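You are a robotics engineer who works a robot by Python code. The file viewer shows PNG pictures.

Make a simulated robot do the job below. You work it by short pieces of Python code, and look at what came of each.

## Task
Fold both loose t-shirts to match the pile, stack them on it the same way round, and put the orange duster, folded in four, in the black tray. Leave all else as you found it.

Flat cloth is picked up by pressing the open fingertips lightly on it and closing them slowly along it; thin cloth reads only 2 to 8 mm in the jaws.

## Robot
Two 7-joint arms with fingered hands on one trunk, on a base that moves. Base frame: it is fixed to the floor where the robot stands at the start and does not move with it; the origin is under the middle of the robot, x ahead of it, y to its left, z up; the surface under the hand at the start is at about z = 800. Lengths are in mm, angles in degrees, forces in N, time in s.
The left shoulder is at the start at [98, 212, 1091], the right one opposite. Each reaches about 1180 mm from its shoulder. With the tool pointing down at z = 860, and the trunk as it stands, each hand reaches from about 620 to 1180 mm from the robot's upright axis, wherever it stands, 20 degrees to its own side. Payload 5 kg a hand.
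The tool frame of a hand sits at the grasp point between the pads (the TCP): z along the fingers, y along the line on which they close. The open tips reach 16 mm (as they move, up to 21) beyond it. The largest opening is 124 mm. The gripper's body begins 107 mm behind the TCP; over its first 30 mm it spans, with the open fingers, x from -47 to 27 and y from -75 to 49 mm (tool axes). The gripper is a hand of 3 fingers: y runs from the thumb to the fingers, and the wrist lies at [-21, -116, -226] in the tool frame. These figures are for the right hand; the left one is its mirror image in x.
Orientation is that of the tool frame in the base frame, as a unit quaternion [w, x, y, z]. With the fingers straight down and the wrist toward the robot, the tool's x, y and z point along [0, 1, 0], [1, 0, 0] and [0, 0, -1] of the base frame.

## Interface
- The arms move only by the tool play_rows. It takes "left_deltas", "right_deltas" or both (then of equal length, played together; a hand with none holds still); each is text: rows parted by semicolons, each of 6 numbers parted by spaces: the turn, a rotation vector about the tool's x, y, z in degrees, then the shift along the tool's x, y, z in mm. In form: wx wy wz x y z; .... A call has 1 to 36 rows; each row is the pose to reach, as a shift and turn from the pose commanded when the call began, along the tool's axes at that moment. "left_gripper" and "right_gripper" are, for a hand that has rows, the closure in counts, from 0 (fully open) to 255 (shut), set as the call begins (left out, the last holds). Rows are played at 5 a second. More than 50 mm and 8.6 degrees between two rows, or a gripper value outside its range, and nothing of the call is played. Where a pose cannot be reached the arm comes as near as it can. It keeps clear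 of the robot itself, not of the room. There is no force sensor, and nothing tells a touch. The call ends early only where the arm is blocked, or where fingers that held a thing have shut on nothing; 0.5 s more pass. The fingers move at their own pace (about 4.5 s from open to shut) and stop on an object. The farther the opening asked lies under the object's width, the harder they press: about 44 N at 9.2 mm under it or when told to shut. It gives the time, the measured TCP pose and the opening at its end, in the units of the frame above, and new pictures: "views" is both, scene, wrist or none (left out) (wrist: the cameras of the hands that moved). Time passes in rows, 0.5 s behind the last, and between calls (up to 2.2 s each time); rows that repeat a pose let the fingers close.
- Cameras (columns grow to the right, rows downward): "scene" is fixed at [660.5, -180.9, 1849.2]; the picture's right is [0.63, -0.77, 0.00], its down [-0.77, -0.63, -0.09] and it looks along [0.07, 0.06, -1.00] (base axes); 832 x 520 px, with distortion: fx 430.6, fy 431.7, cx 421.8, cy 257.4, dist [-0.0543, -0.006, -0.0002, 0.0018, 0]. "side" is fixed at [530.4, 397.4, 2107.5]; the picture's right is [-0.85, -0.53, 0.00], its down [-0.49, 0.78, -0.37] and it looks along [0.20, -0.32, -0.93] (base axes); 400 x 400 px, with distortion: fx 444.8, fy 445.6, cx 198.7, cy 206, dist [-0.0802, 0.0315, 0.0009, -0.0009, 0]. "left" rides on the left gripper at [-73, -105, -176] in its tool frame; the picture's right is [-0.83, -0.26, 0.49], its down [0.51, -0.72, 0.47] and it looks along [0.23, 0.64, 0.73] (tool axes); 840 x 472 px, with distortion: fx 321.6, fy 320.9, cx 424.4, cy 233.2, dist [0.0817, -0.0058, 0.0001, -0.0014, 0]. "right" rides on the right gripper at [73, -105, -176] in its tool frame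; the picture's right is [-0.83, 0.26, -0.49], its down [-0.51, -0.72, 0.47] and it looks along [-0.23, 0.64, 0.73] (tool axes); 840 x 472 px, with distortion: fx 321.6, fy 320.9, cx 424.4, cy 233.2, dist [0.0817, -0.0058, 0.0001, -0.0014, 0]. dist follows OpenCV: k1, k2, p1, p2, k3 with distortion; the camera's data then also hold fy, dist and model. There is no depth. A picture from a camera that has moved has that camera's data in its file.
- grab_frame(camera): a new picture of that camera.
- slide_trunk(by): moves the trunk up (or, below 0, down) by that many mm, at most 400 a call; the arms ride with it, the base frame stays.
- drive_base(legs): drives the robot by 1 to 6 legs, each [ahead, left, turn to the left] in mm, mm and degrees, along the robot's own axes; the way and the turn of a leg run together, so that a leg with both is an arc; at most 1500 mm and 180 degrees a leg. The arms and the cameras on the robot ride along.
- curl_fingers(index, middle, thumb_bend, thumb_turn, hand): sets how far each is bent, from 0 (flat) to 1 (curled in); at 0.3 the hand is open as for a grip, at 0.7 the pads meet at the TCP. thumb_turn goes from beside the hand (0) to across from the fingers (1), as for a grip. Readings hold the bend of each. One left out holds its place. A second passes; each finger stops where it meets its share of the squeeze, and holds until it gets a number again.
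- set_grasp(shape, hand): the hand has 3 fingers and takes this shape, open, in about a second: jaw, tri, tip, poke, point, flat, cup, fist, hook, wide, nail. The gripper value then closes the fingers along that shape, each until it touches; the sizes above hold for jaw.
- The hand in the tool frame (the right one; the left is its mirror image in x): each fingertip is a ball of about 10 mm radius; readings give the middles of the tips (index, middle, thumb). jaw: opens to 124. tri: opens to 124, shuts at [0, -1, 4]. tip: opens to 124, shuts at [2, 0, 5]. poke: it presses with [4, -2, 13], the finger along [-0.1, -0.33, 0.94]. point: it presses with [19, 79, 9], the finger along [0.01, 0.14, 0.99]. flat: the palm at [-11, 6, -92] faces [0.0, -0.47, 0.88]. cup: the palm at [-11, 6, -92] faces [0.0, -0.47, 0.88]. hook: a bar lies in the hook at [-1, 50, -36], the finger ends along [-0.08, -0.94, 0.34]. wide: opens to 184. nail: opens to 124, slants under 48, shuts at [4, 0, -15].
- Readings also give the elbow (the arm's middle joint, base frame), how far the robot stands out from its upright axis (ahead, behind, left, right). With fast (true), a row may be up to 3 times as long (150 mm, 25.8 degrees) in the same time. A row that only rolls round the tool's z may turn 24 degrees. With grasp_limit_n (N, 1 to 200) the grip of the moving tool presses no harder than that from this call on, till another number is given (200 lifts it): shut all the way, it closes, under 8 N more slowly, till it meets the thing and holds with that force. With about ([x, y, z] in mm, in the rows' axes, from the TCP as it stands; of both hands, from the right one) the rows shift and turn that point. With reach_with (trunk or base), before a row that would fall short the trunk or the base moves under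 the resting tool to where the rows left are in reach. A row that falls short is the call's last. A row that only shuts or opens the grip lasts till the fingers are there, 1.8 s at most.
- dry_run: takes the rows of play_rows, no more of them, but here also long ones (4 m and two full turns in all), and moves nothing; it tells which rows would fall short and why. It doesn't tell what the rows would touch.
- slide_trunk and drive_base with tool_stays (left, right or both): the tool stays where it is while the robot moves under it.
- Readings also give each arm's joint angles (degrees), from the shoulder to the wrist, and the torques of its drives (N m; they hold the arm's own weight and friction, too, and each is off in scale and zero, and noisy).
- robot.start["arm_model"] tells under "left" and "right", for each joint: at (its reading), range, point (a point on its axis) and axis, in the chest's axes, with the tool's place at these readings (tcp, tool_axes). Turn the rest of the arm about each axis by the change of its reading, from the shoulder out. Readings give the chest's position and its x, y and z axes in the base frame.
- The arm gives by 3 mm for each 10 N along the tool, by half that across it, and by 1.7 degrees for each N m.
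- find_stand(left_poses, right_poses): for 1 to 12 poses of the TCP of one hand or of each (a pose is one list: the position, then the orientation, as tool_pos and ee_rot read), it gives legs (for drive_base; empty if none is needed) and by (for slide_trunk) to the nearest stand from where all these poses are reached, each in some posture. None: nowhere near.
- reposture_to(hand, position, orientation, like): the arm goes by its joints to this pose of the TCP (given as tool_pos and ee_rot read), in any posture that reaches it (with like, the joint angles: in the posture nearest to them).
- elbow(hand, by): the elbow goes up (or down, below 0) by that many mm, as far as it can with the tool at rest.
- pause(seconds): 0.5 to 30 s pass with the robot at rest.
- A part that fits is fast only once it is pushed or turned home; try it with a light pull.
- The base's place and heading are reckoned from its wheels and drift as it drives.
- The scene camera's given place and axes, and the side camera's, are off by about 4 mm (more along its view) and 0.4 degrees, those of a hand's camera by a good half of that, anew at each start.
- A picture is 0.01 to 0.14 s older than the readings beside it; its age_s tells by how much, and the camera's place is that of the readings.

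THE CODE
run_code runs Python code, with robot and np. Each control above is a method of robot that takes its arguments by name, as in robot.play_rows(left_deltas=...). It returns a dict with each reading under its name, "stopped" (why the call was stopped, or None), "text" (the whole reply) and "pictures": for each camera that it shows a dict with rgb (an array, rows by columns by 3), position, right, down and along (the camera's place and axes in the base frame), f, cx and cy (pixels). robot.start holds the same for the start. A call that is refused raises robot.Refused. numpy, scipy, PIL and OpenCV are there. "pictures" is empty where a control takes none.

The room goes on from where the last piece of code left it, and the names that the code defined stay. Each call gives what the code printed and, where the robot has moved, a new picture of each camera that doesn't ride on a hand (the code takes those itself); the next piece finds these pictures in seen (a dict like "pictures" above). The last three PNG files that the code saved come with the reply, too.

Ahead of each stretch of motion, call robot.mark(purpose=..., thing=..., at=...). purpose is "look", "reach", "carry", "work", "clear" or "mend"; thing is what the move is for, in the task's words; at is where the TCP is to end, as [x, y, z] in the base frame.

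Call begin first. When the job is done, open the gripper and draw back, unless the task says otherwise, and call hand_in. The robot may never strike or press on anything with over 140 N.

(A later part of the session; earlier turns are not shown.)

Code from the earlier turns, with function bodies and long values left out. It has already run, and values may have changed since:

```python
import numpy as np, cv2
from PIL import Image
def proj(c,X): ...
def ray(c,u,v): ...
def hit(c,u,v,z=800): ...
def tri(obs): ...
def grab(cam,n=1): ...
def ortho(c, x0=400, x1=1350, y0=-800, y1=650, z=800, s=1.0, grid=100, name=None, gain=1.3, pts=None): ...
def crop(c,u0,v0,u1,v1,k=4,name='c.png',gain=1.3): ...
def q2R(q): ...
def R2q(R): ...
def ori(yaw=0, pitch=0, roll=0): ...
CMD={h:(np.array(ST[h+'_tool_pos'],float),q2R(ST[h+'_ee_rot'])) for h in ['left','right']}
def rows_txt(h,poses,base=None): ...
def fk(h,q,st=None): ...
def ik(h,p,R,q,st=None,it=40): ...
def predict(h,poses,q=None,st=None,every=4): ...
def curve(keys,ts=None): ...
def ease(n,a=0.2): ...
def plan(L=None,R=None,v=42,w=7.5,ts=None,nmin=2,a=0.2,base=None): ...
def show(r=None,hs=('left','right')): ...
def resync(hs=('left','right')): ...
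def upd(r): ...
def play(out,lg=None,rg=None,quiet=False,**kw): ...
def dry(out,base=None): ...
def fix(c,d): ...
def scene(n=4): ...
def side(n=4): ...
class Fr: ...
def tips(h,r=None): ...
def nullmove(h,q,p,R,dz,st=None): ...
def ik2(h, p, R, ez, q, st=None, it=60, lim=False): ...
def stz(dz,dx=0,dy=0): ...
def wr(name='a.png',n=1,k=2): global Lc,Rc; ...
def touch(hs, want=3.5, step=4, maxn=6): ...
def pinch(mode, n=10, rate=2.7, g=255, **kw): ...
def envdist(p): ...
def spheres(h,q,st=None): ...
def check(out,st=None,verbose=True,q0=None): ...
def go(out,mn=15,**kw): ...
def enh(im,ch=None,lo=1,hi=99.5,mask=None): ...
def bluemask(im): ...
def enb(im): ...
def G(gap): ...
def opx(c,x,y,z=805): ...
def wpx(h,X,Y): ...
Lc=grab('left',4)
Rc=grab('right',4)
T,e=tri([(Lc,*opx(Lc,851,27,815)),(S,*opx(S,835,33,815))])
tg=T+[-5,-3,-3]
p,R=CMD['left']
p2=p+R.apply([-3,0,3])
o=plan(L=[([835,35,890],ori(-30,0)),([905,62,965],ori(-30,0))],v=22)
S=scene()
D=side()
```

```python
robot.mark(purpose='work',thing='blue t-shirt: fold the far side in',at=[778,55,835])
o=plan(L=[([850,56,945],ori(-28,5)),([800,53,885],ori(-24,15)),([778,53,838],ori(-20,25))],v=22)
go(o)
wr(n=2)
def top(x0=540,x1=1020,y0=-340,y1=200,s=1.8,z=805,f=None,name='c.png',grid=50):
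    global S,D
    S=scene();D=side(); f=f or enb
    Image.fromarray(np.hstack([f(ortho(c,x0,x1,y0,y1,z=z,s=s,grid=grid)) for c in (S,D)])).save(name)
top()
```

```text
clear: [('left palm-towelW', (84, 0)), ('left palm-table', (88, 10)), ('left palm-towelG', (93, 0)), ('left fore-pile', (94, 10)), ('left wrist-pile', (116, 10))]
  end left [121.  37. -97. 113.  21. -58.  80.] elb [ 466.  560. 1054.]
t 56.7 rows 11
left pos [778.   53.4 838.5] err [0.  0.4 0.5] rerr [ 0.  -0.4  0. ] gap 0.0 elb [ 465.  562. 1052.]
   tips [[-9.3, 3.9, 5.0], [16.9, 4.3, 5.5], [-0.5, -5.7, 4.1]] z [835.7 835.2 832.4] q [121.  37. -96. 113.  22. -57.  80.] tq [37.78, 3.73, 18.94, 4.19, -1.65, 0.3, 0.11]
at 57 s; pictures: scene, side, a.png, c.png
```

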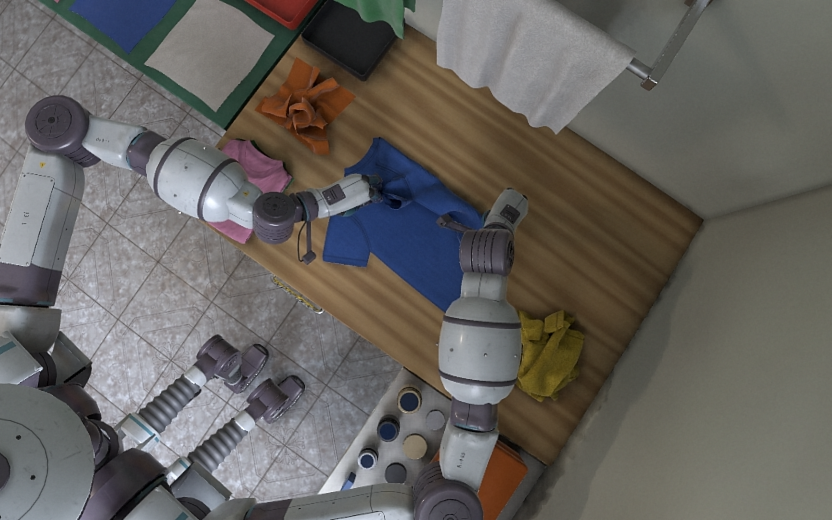

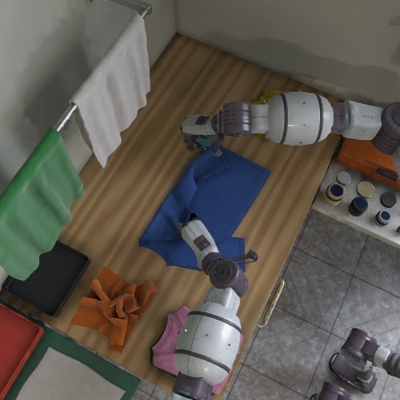

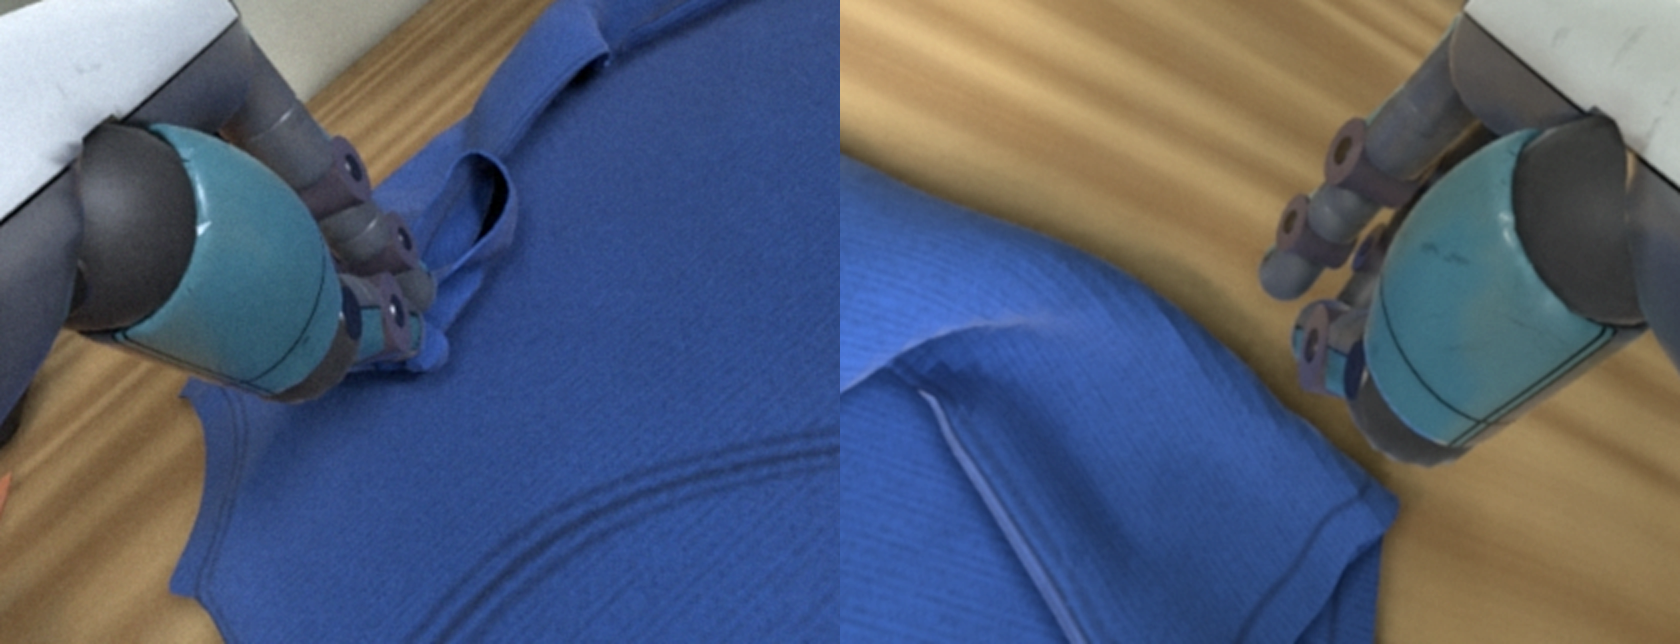

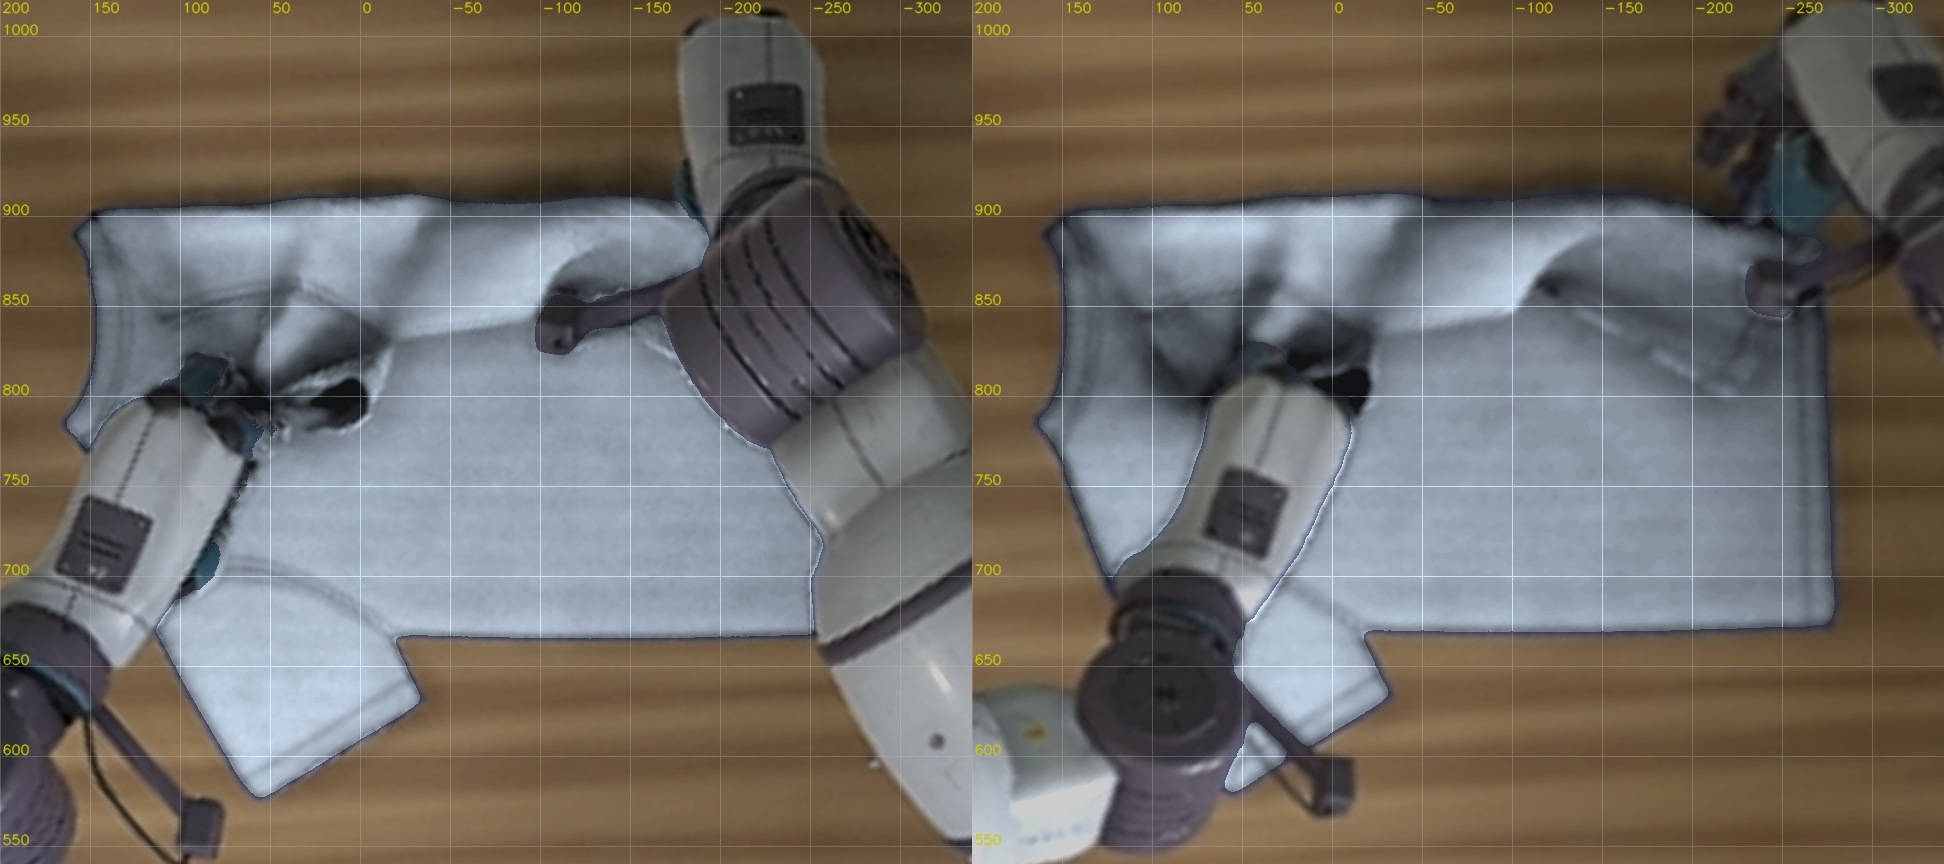

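```python
robot.mark(purpose='mend',thing='blue t-shirt: far hem corner',at=[838,-243,860])
o=plan(L=[([790,50,842],ori(-20,25))],R=[([838,-243,862],ori(-10,0))],v=18)
go(o,rg=G(24))
wr(n=3)
S=scene();D=side()
Image.fromarray(np.vstack([np.hstack([enb(ortho(c,760,930,-300,-80,z=z,s=3.2,grid=20)) for c in (Rc,D)]) for z in (800,815)])).save('c.png')
```

```text
clear: [('left palm-table', (89, 0)), ('right elbow-toolbox', (93, 0)), ('left fore-pile', (94, 0)), ('right palm-towelW', (108, 0)), ('left wrist-pile', (116, 0))]
  end left [122.  36. -96. 112.  22. -57.  80.] elb [ 469.  555. 1055.]
  end right [ 122.   56.  -85.   96. -122.   69. -125.] elb [ 358. -499. 1072.]
t 58.6 rows 6
left pos [790.3  51.  842.6] err [0.3 1.  0.6] rerr [ 0.1 -0.4 -0.1] gap 0.0 elb [ 468.  557. 1054.]
   tips [[-9.3, 3.9, 5.0], [15.9, 3.3, 6.0], [-0.5, -5.7, 4.1]] z [839.8 838.4 836.5] q [121.  36. -96. 112.  23. -56.  79.] tq [37.92, 4.53, 18.83, 5.25, -1.69, 0.3, 0.31]
right pos [ 838.5 -243.8  861.5] err [ 0.5 -0.8 -0.5] rerr [ 0.1 -0.3  0.1] gap 22.4 elb [ 359. -498. 1070.]
   tips [[8.5, 22.9, 5.6], [-16.1, 21.5, 5.2], [-0.1, -23.2, 4.2]] z [855.8 856.3 857.4] q [ 121.   56.  -84.   96. -122.   70. -125.] tq [39.98, -0.01, 15.83, -1.98, -0.55, -1.1, -0.01]
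at 59 s; pictures: scene, side, a.png, c.png
```

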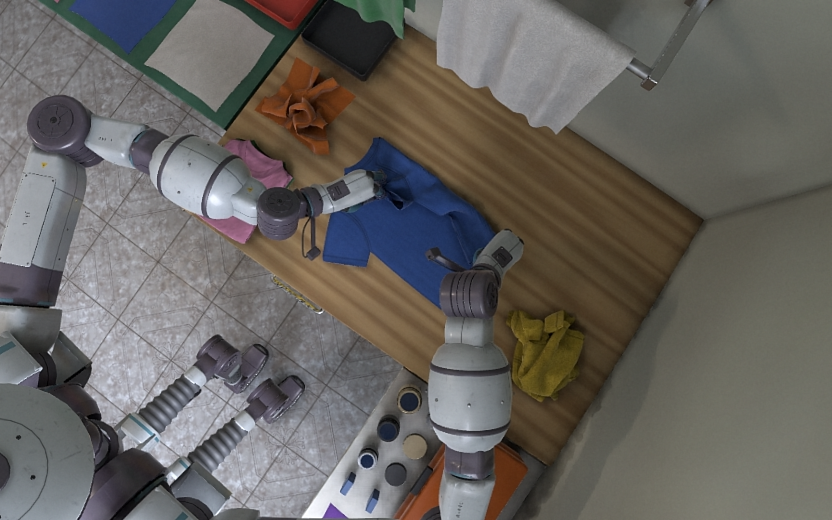

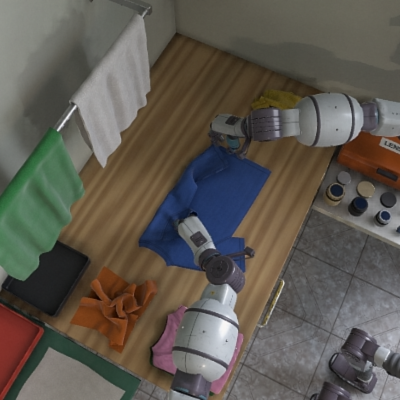

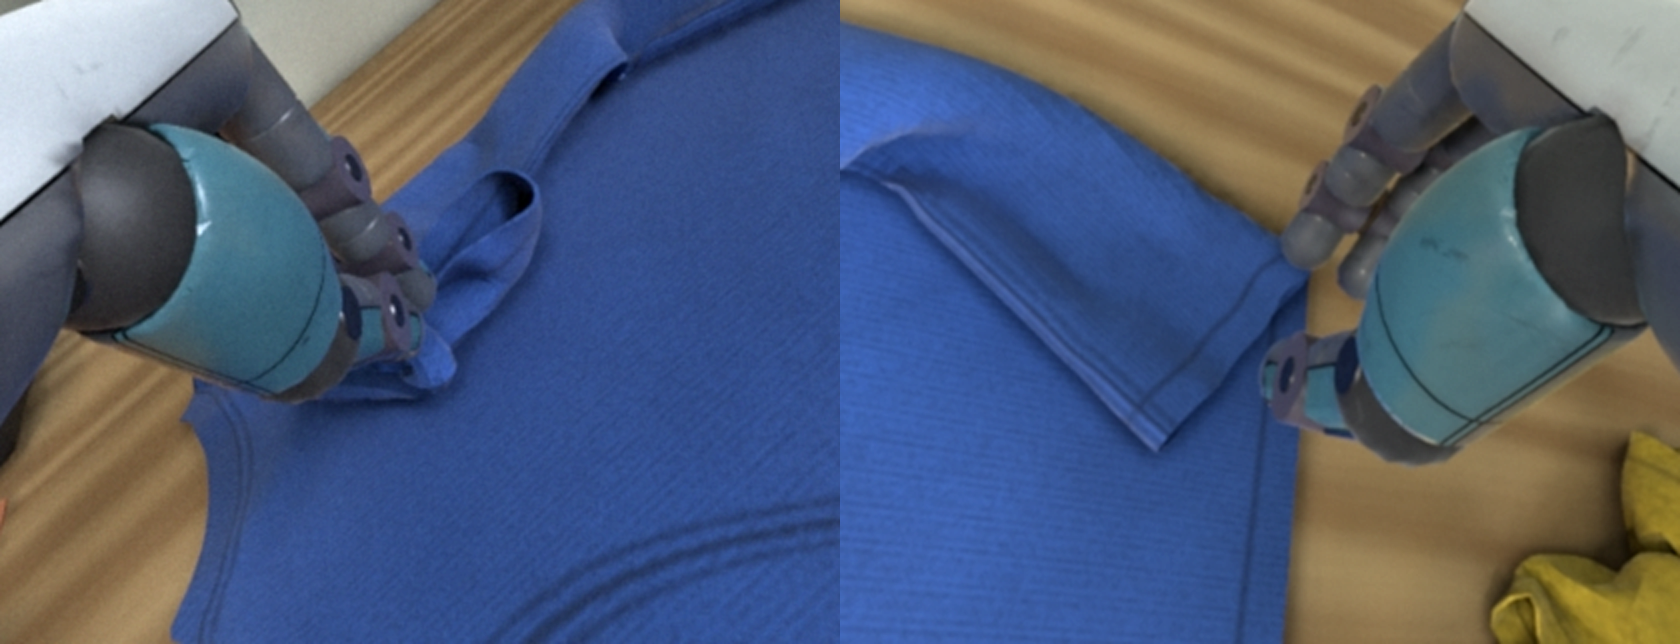

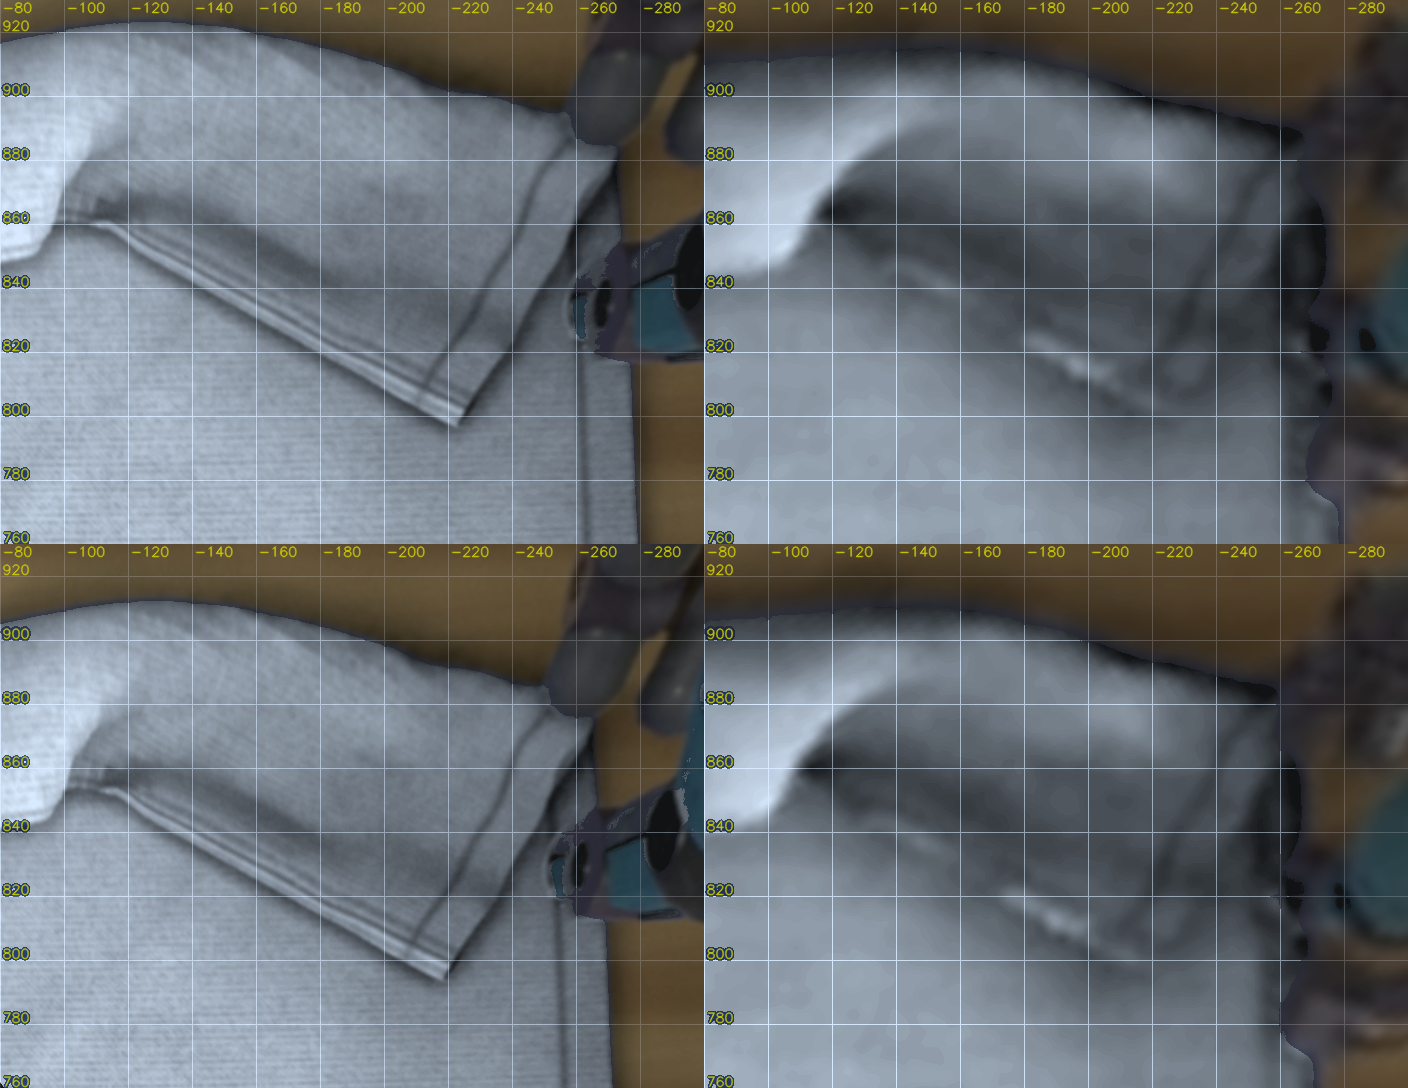

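```python
tg=np.array([851,-223,814.5])
o=plan(R=[(tg+[0,0,20],ori(-28,4.5)),(tg,ori(-30,4.5))],v=12)
go(o,rg=G(32))
r=pinch({'right':-1},n=8)
o=plan(R=[(CMD['right'][0]+[4,-4,14],ori(-28,3))],v=6)
go(o)
wr(n=2)
```

```text
clear: [('right elbow-toolbox', (75, 9)), ('right palm-table', (81, 9)), ('right elbow-shelf', (99, 9)), ('right fore-toolbox', (101, 9)), ('right fore-shelf', (109, 9))]
  end right [ 118.   51.  -86.   96. -136.   79.  -99.] elb [ 392. -467. 1047.]
t 61.5 rows 10
right pos [ 851.  -223.6  814.8] err [ 0.  -0.6  0.3] rerr [ 0.2 -0.1 -0.2] gap 28.3 elb [ 392. -467. 1050.]
   tips [[7.7, 26.9, 5.3], [-15.6, 24.9, 4.6], [-1.3, -26.5, 4.3]] z [811.5 812.1 808.5] q [ 119.   50.  -87.   96. -136.   79. -100.] tq [39.75, 0.45, 15.16, -1.78, -1.1, -0.71, 0.12]
t 63.5 rows 8
right pos [ 840.  -217.2  815. ] err [-0.  -0.5  0.5] rerr [ 0.2 -0.1 -0.3] gap 0.0 elb [ 389. -470. 1049.]
   tips [[8.1, 3.9, 4.7], [-16.0, 2.0, 4.0], [0.0, -8.2, 3.3]] z [810.6 811.2 811.1] q [ 119.   51.  -87.   98. -136.   80.  -98.] tq [40.16, 1.01, 14.92, -1.64, -0.94, -0.57, 0.0]
clear: [('right elbow-toolbox', (79, 0)), ('right palm-table', (86, 0)), ('right elbow-shelf', (103, 0)), ('right fore-toolbox', (105, 0)), ('right fore-shelf', (113, 0))]
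  end right [ 120.   51.  -86.   97. -133.   79. -102.] elb [ 388. -472. 1056.]
t 64.8 rows 3
right pos [ 844.  -220.5  827.9] err [-0.   0.2 -0.6] rerr [ 0.2  0.  -0.2] gap 0.0 elb [ 388. -472. 1055.]
   tips [[9.5, 3.4, 4.9], [-16.1, 1.7, 4.9], [-1.4, -7.1, 3.1]] z [823.2 823.1 824.5] q [ 120.   51.  -86.   97. -133.   79. -102.] tq [40.81, 0.42, 15.94, -1.65, -0.97, -0.65, 0.13]
at 67 s; pictures: scene, side, a.png
```

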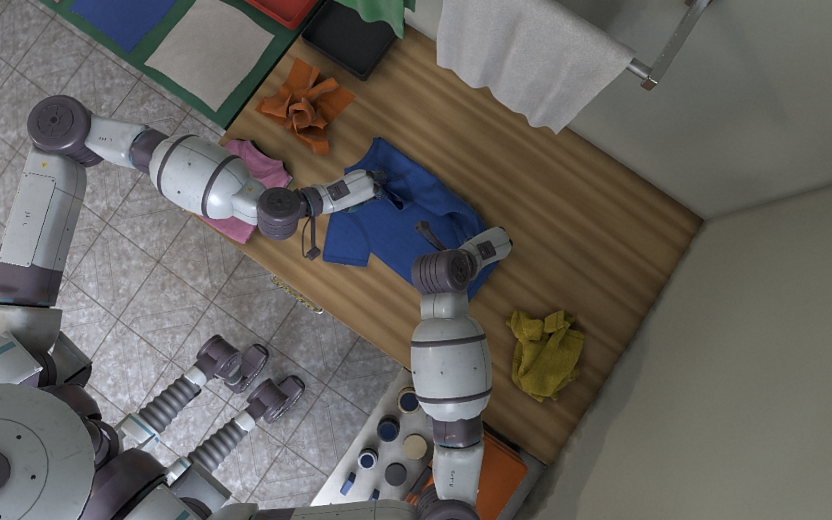

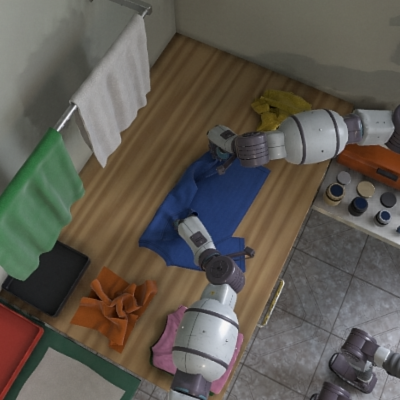

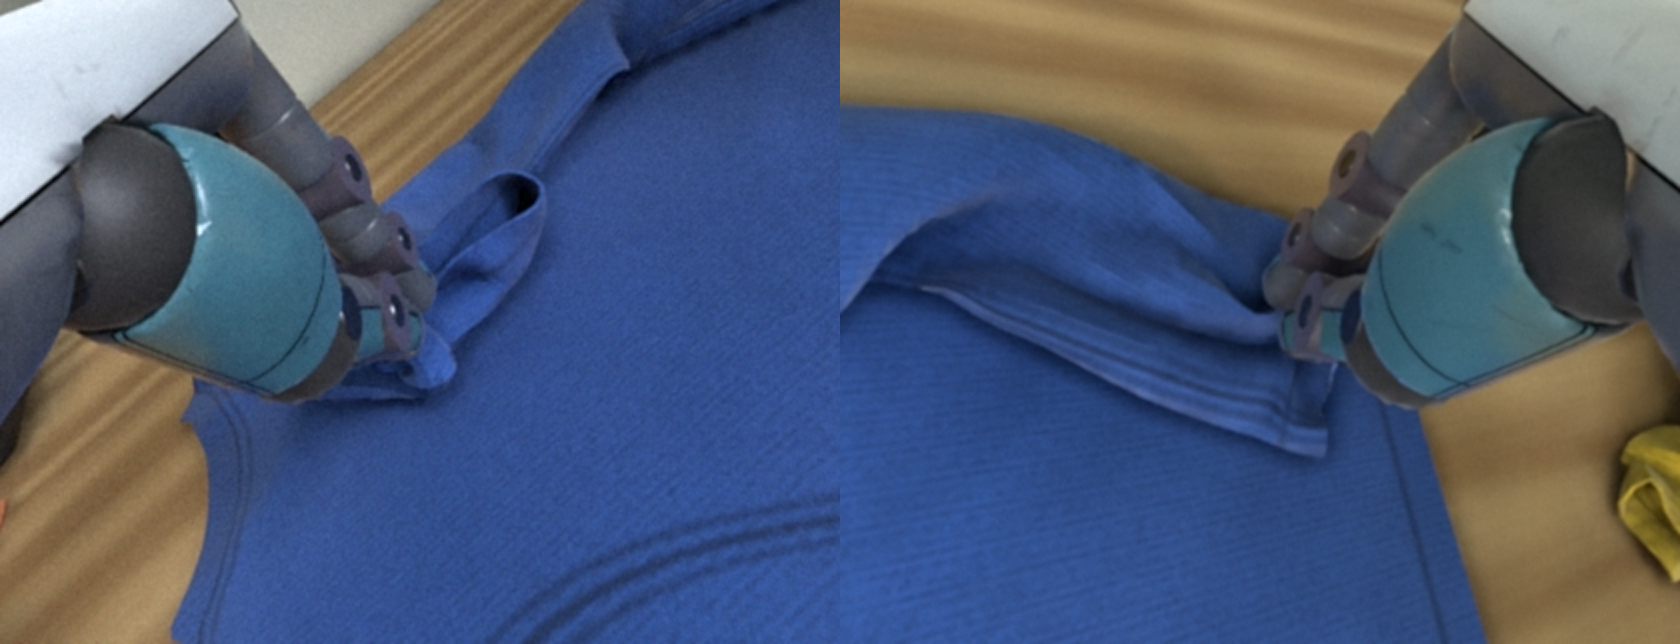

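```python
robot.mark(purpose='mend',thing='blue t-shirt: far hem corner',at=[888,-251,826])
o=plan(R=[([880,-244,836],ori(-10,2)),([905,-252,836],ori(0,2)),([892,-251,826],ori(1,2))],v=10)
go(o)
wr(n=2)
S=scene();D=side()
Image.fromarray(np.hstack([enb(ortho(c,640,960,-320,200,z=805,s=1.8,grid=50)) for c in (Rc,D)])).save('c.png')
```

```text
clear: [('right elbow-toolbox', (83, 12)), ('right palm-table', (93, 12)), ('right fore-toolbox', (99, 12)), ('right elbow-shelf', (107, 12)), ('right jlim7', (120, 11))]
  end right [ 119.   53.  -85.   86. -117.   57. -141.] elb [ 377. -482. 1055.]
t 70.7 rows 13
right pos [ 892.1 -251.1  825.4] err [ 0.1 -0.1 -0.6] rerr [ 0.1 -0.1  0. ] gap 0.0 elb [ 378. -481. 1056.]
   tips [[9.5, 3.4, 4.9], [-15.5, 3.5, 4.7], [-1.3, -5.9, 2.7]] z [820.6 820.8 822.5] q [ 119.   53.  -85.   86. -117.   57. -142.] tq [42.34, 1.06, 15.85, -1.48, -0.22, -1.33, 0.01]
at 71 s; pictures: scene, side, a.png, c.png
```

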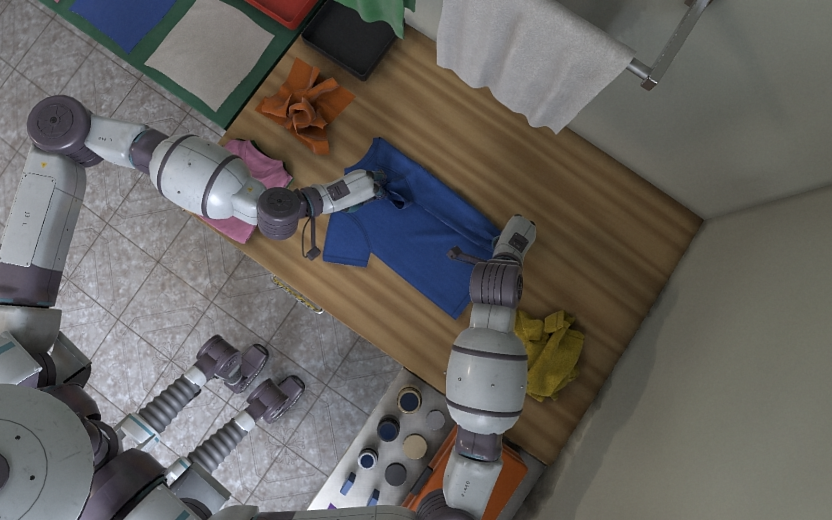

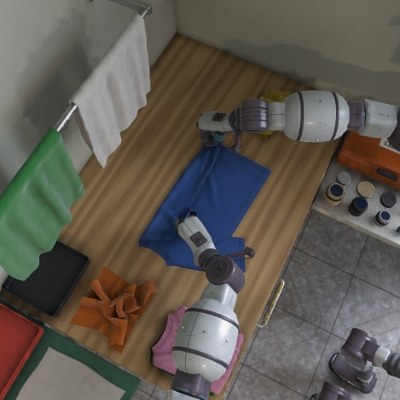

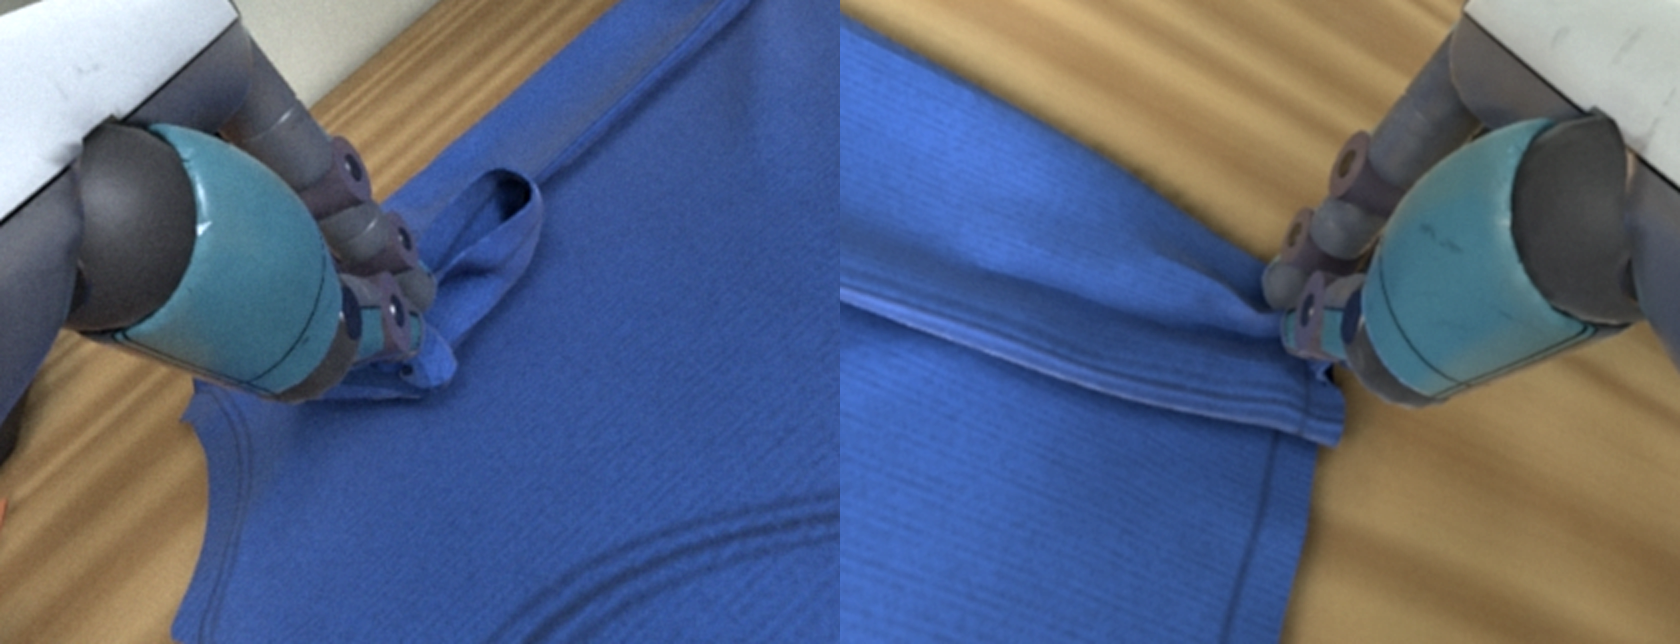

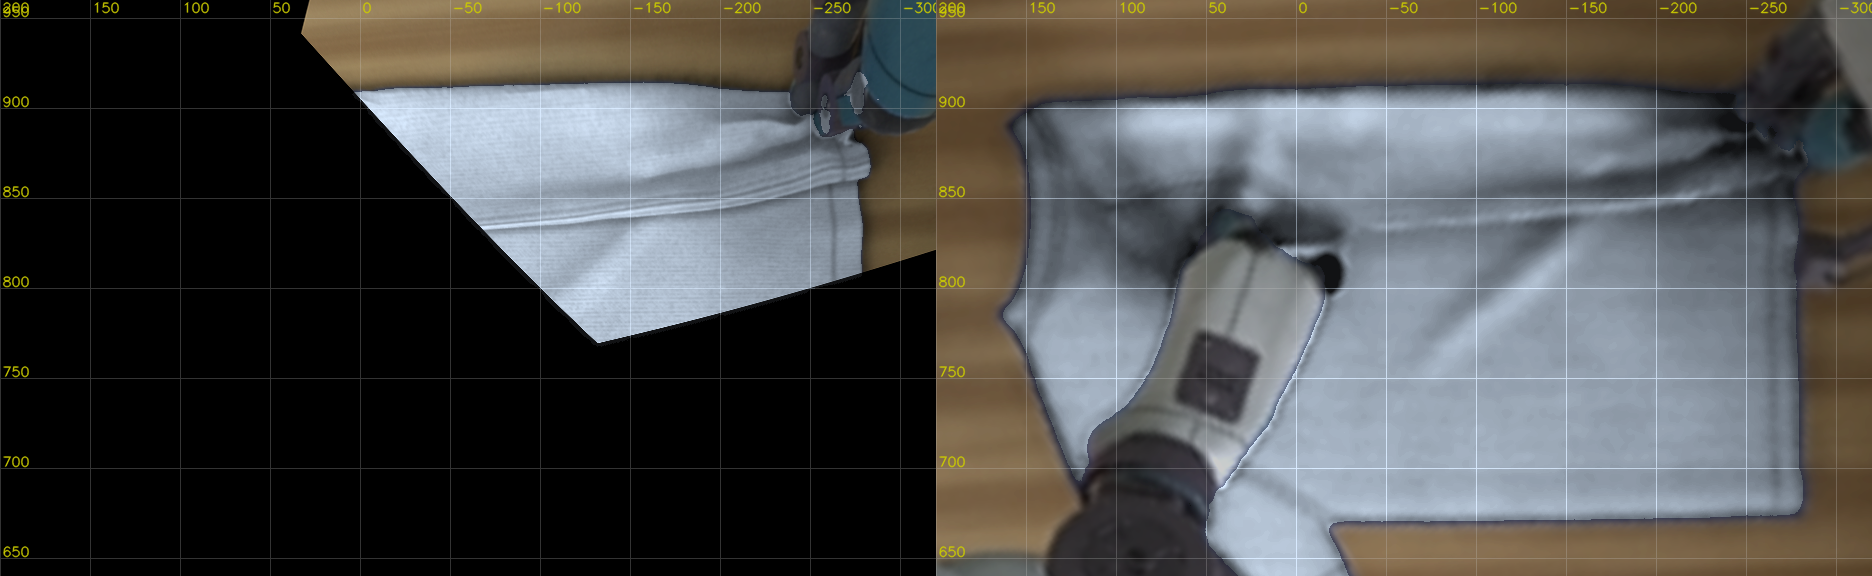

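```python
robot.mark(purpose='work',thing='blue t-shirt: fold the far side in',at=[808,52,836])
o=plan(L=[([850,53,900],ori(-22,15)),([905,55,925],ori(-24,10)),([848,53,890],ori(-22,17)),([808,52,838],ori(-20,25))],
       R=[([905,-250,834],ori(1,2)),([925,-249,836],ori(1,2)),([912,-250,833],ori(1,2)),([898,-250,823],ori(1,2))],v=20,ts=[0,.25,.5,.75,1])
go(o)
wr(n=2)
top(640,960,-320,200)
```

```text
clear: [('right elbow-toolbox', (83, 20)), ('left palm-table', (88, 20)), ('right palm-table', (90, 20)), ('left fore-pile', (96, 20)), ('left palm-towelW', (98, 9))]
  end left [122.  35. -97. 109.  23. -55.  79.] elb [ 472.  550. 1058.]
  end right [ 119.   52.  -85.   84. -117.   56. -142.] elb [ 382. -478. 1055.]
t 75.5 rows 21
left pos [807.5  52.2 838.2] err [-0.5  0.2  0.2] rerr [-0.  -0.3 -0.1] gap 0.0 elb [ 471.  552. 1056.]
   tips [[-9.3, 3.9, 5.0], [15.9, 3.3, 6.0], [-0.5, -5.7, 4.1]] z [835.4 834.1 832.1] q [122.  36. -97. 109.  23. -55.  79.] tq [39.43, 3.82, 18.75, 4.15, -1.61, 0.33, 0.21]
right pos [ 897.6 -250.2  822.7] err [-0.4 -0.2 -0.3] rerr [ 0.3 -0.1  0. ] gap 0.0 elb [ 382. -477. 1053.]
   tips [[9.5, 3.4, 4.9], [-15.5, 3.5, 4.7], [-1.9, -5.3, 3.1]] z [817.9 818.1 819.4] q [ 119.   52.  -85.   84. -117.   57. -142.] tq [42.8, 1.51, 15.76, -1.16, -0.41, -1.56, 0.05]
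at 77 s; pictures: scene, side, a.png, c.png
```

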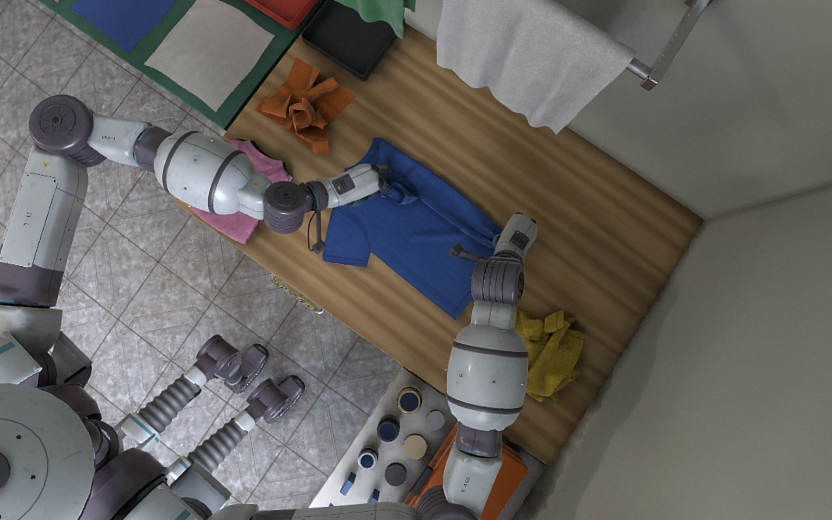

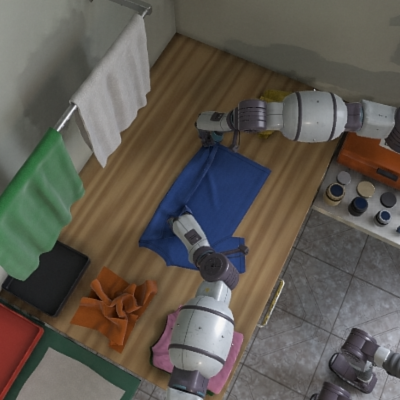

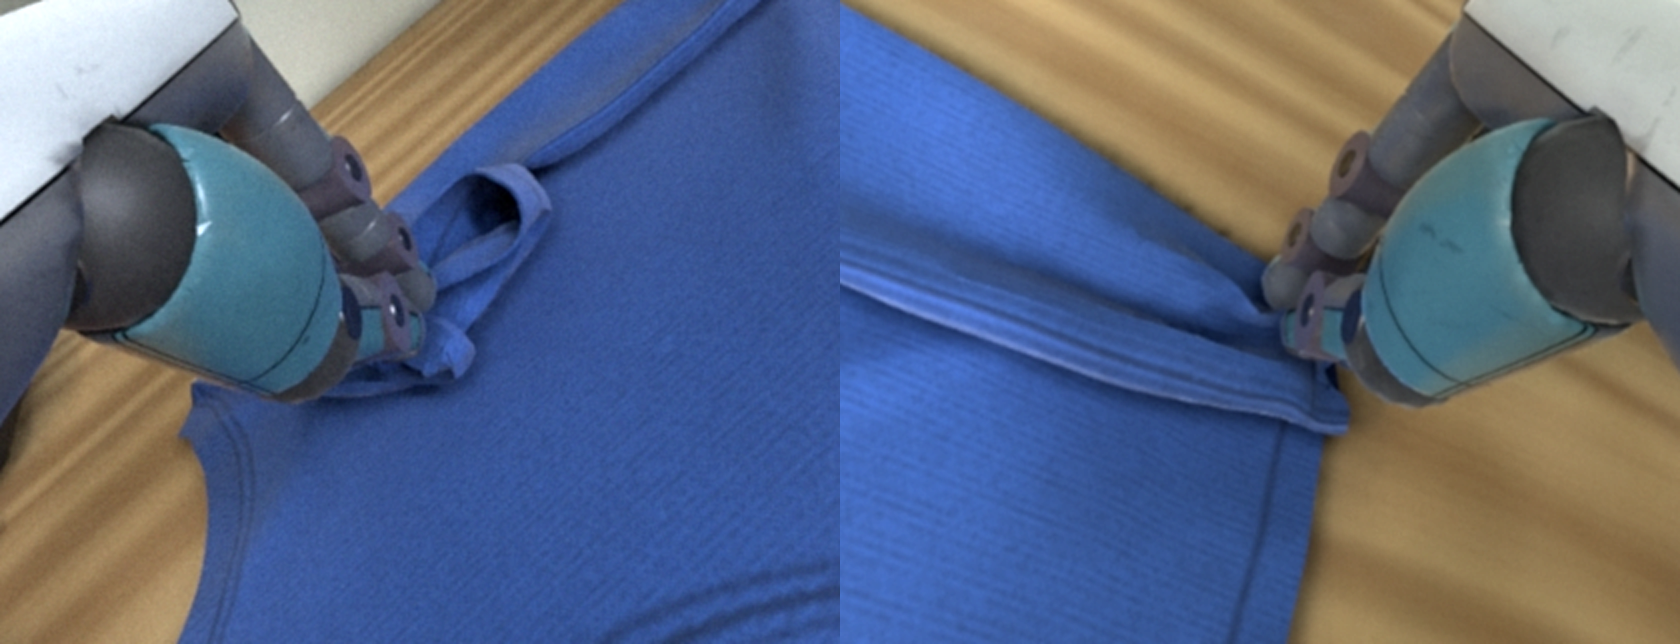

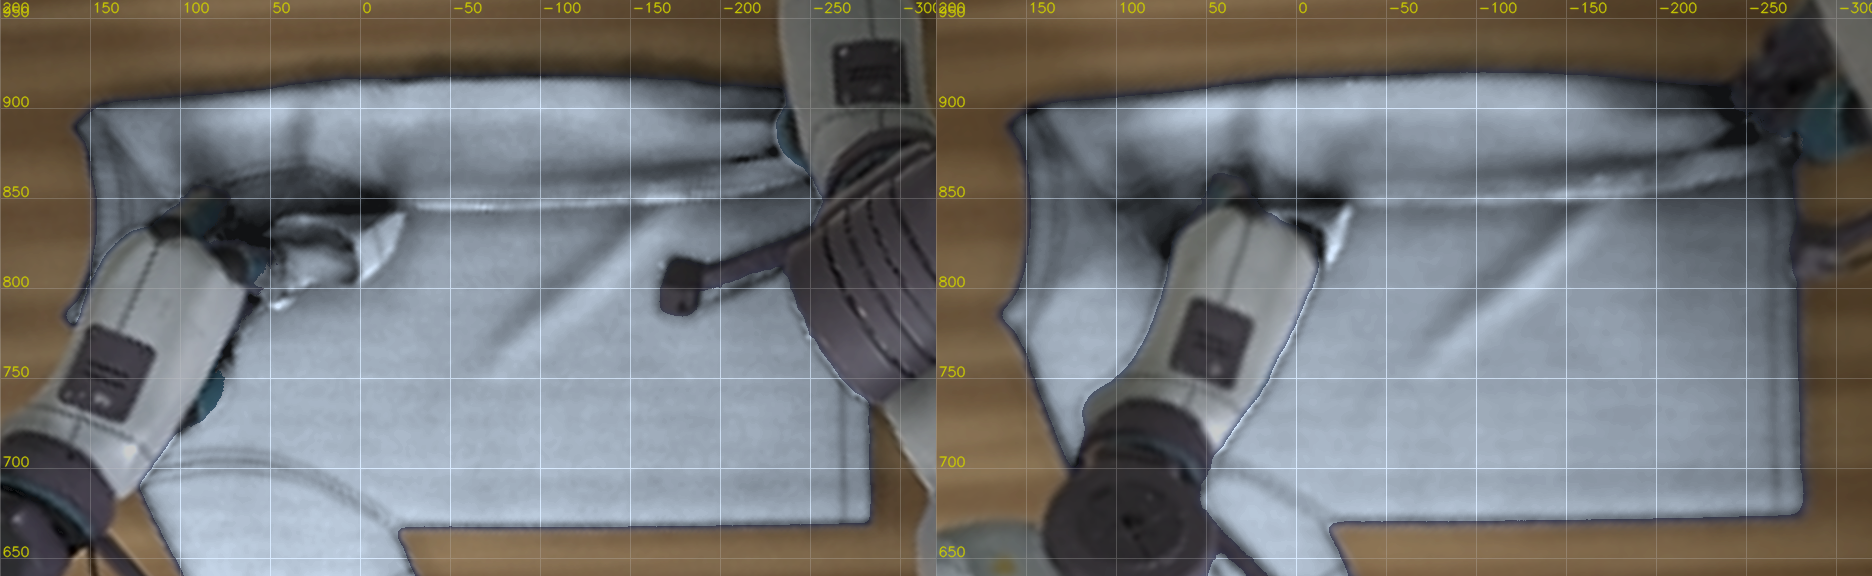

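```python
o=plan(L=[([792,54,836],ori(-20,27))],R=[([893,-250,821],ori(1,2))],v=8)
go(o,quiet=True)
robot.mark(purpose='clear',thing='blue t-shirt',at=[660,70,930])
o=plan(L=[([780,56,842],ori(-20,27))],R=[([885,-250,826],ori(1,2))],v=3,nmin=6,a=0)
go(o,lg=G(30),rg=G(30),quiet=True)
o=plan(L=[([755,62,875],ori(-20,20)),([640,75,900],ori(-15,0))],R=[([872,-252,865],ori(1,2)),([740,-270,960],ori(10,0))],v=35,ts=[0,.3,1])
go(o,lg=G(24),rg=G(22))
top(540,960,-320,200)
Image.fromarray(np.hstack([grab('left')['rgb'],grab('right')['rgb']])).save('a.png')
```

```text
clear: [('right elbow-toolbox', (80, 2)), ('left palm-table', (84, 2)), ('left fore-pile', (86, 2)), ('right palm-table', (88, 2)), ('right fore-toolbox', (95, 2))]
  end left [121.  37. -97. 112.  19. -56.  81.] elb [ 465.  560. 1047.]
  end right [ 119.   53.  -85.   85. -118.   57. -141.] elb [ 378. -480. 1052.]
clear: [('right elbow-toolbox', (81, 1)), ('left palm-table', (85, 0)), ('left fore-pile', (86, 0)), ('right palm-table', (89, 0)), ('right fore-toolbox', (95, 0))]
  end left [121.  37. -96. 114.  19. -58.  81.] elb [ 462.  565. 1048.]
  end right [ 119.   54.  -85.   87. -118.   57. -141.] elb [ 373. -485. 1054.]
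clear: [('right elbow-rwall', (67, 9)), ('left jlim4', (85, 9)), ('right elbow-toolbox', (85, 0)), ('right jlim7', (90, 9)), ('left palm-table', (98, 0))]
  end left [134.  37. -94. 123.  60. -76.  76.] elb [ 462.  562. 1146.]
  end right [ 127.   69.  -80.  107. -104.   68. -150.] elb [ 269. -554. 1101.]
t 83.1 rows 10
left pos [640.7  76.7 900.5] err [0.7 1.7 0.5] rerr [-0.1 -0.4  0.3] gap 24.1 elb [ 460.  566. 1146.]
   tips [[-8.3, 22.6, 5.2], [16.4, 20.9, 5.0], [0.5, -23.0, 2.5]] z [895.4 895.4 897.9] q [134.  38. -95. 123.  60. -75.  76.] tq [35.85, 2.06, 18.12, 1.41, -1.38, 0.33, 0.05]
right pos [ 740.6 -270.5  960.3] err [ 0.6 -0.5  0.3] rerr [ 0.  -0.2  0.1] gap 19.9 elb [ 269. -554. 1101.]
   tips [[8.1, 19.4, 4.4], [-16.1, 19.9, 5.3], [0.0, -21.5, 3.1]] z [955.9 955.  957.2] q [ 127.   69.  -80.  107. -105.   68. -149.] tq [31.81, -2.49, 15.07, -3.66, -0.2, -1.42, 0.1]
at 84 s; pictures: scene, side, c.png, a.png
```

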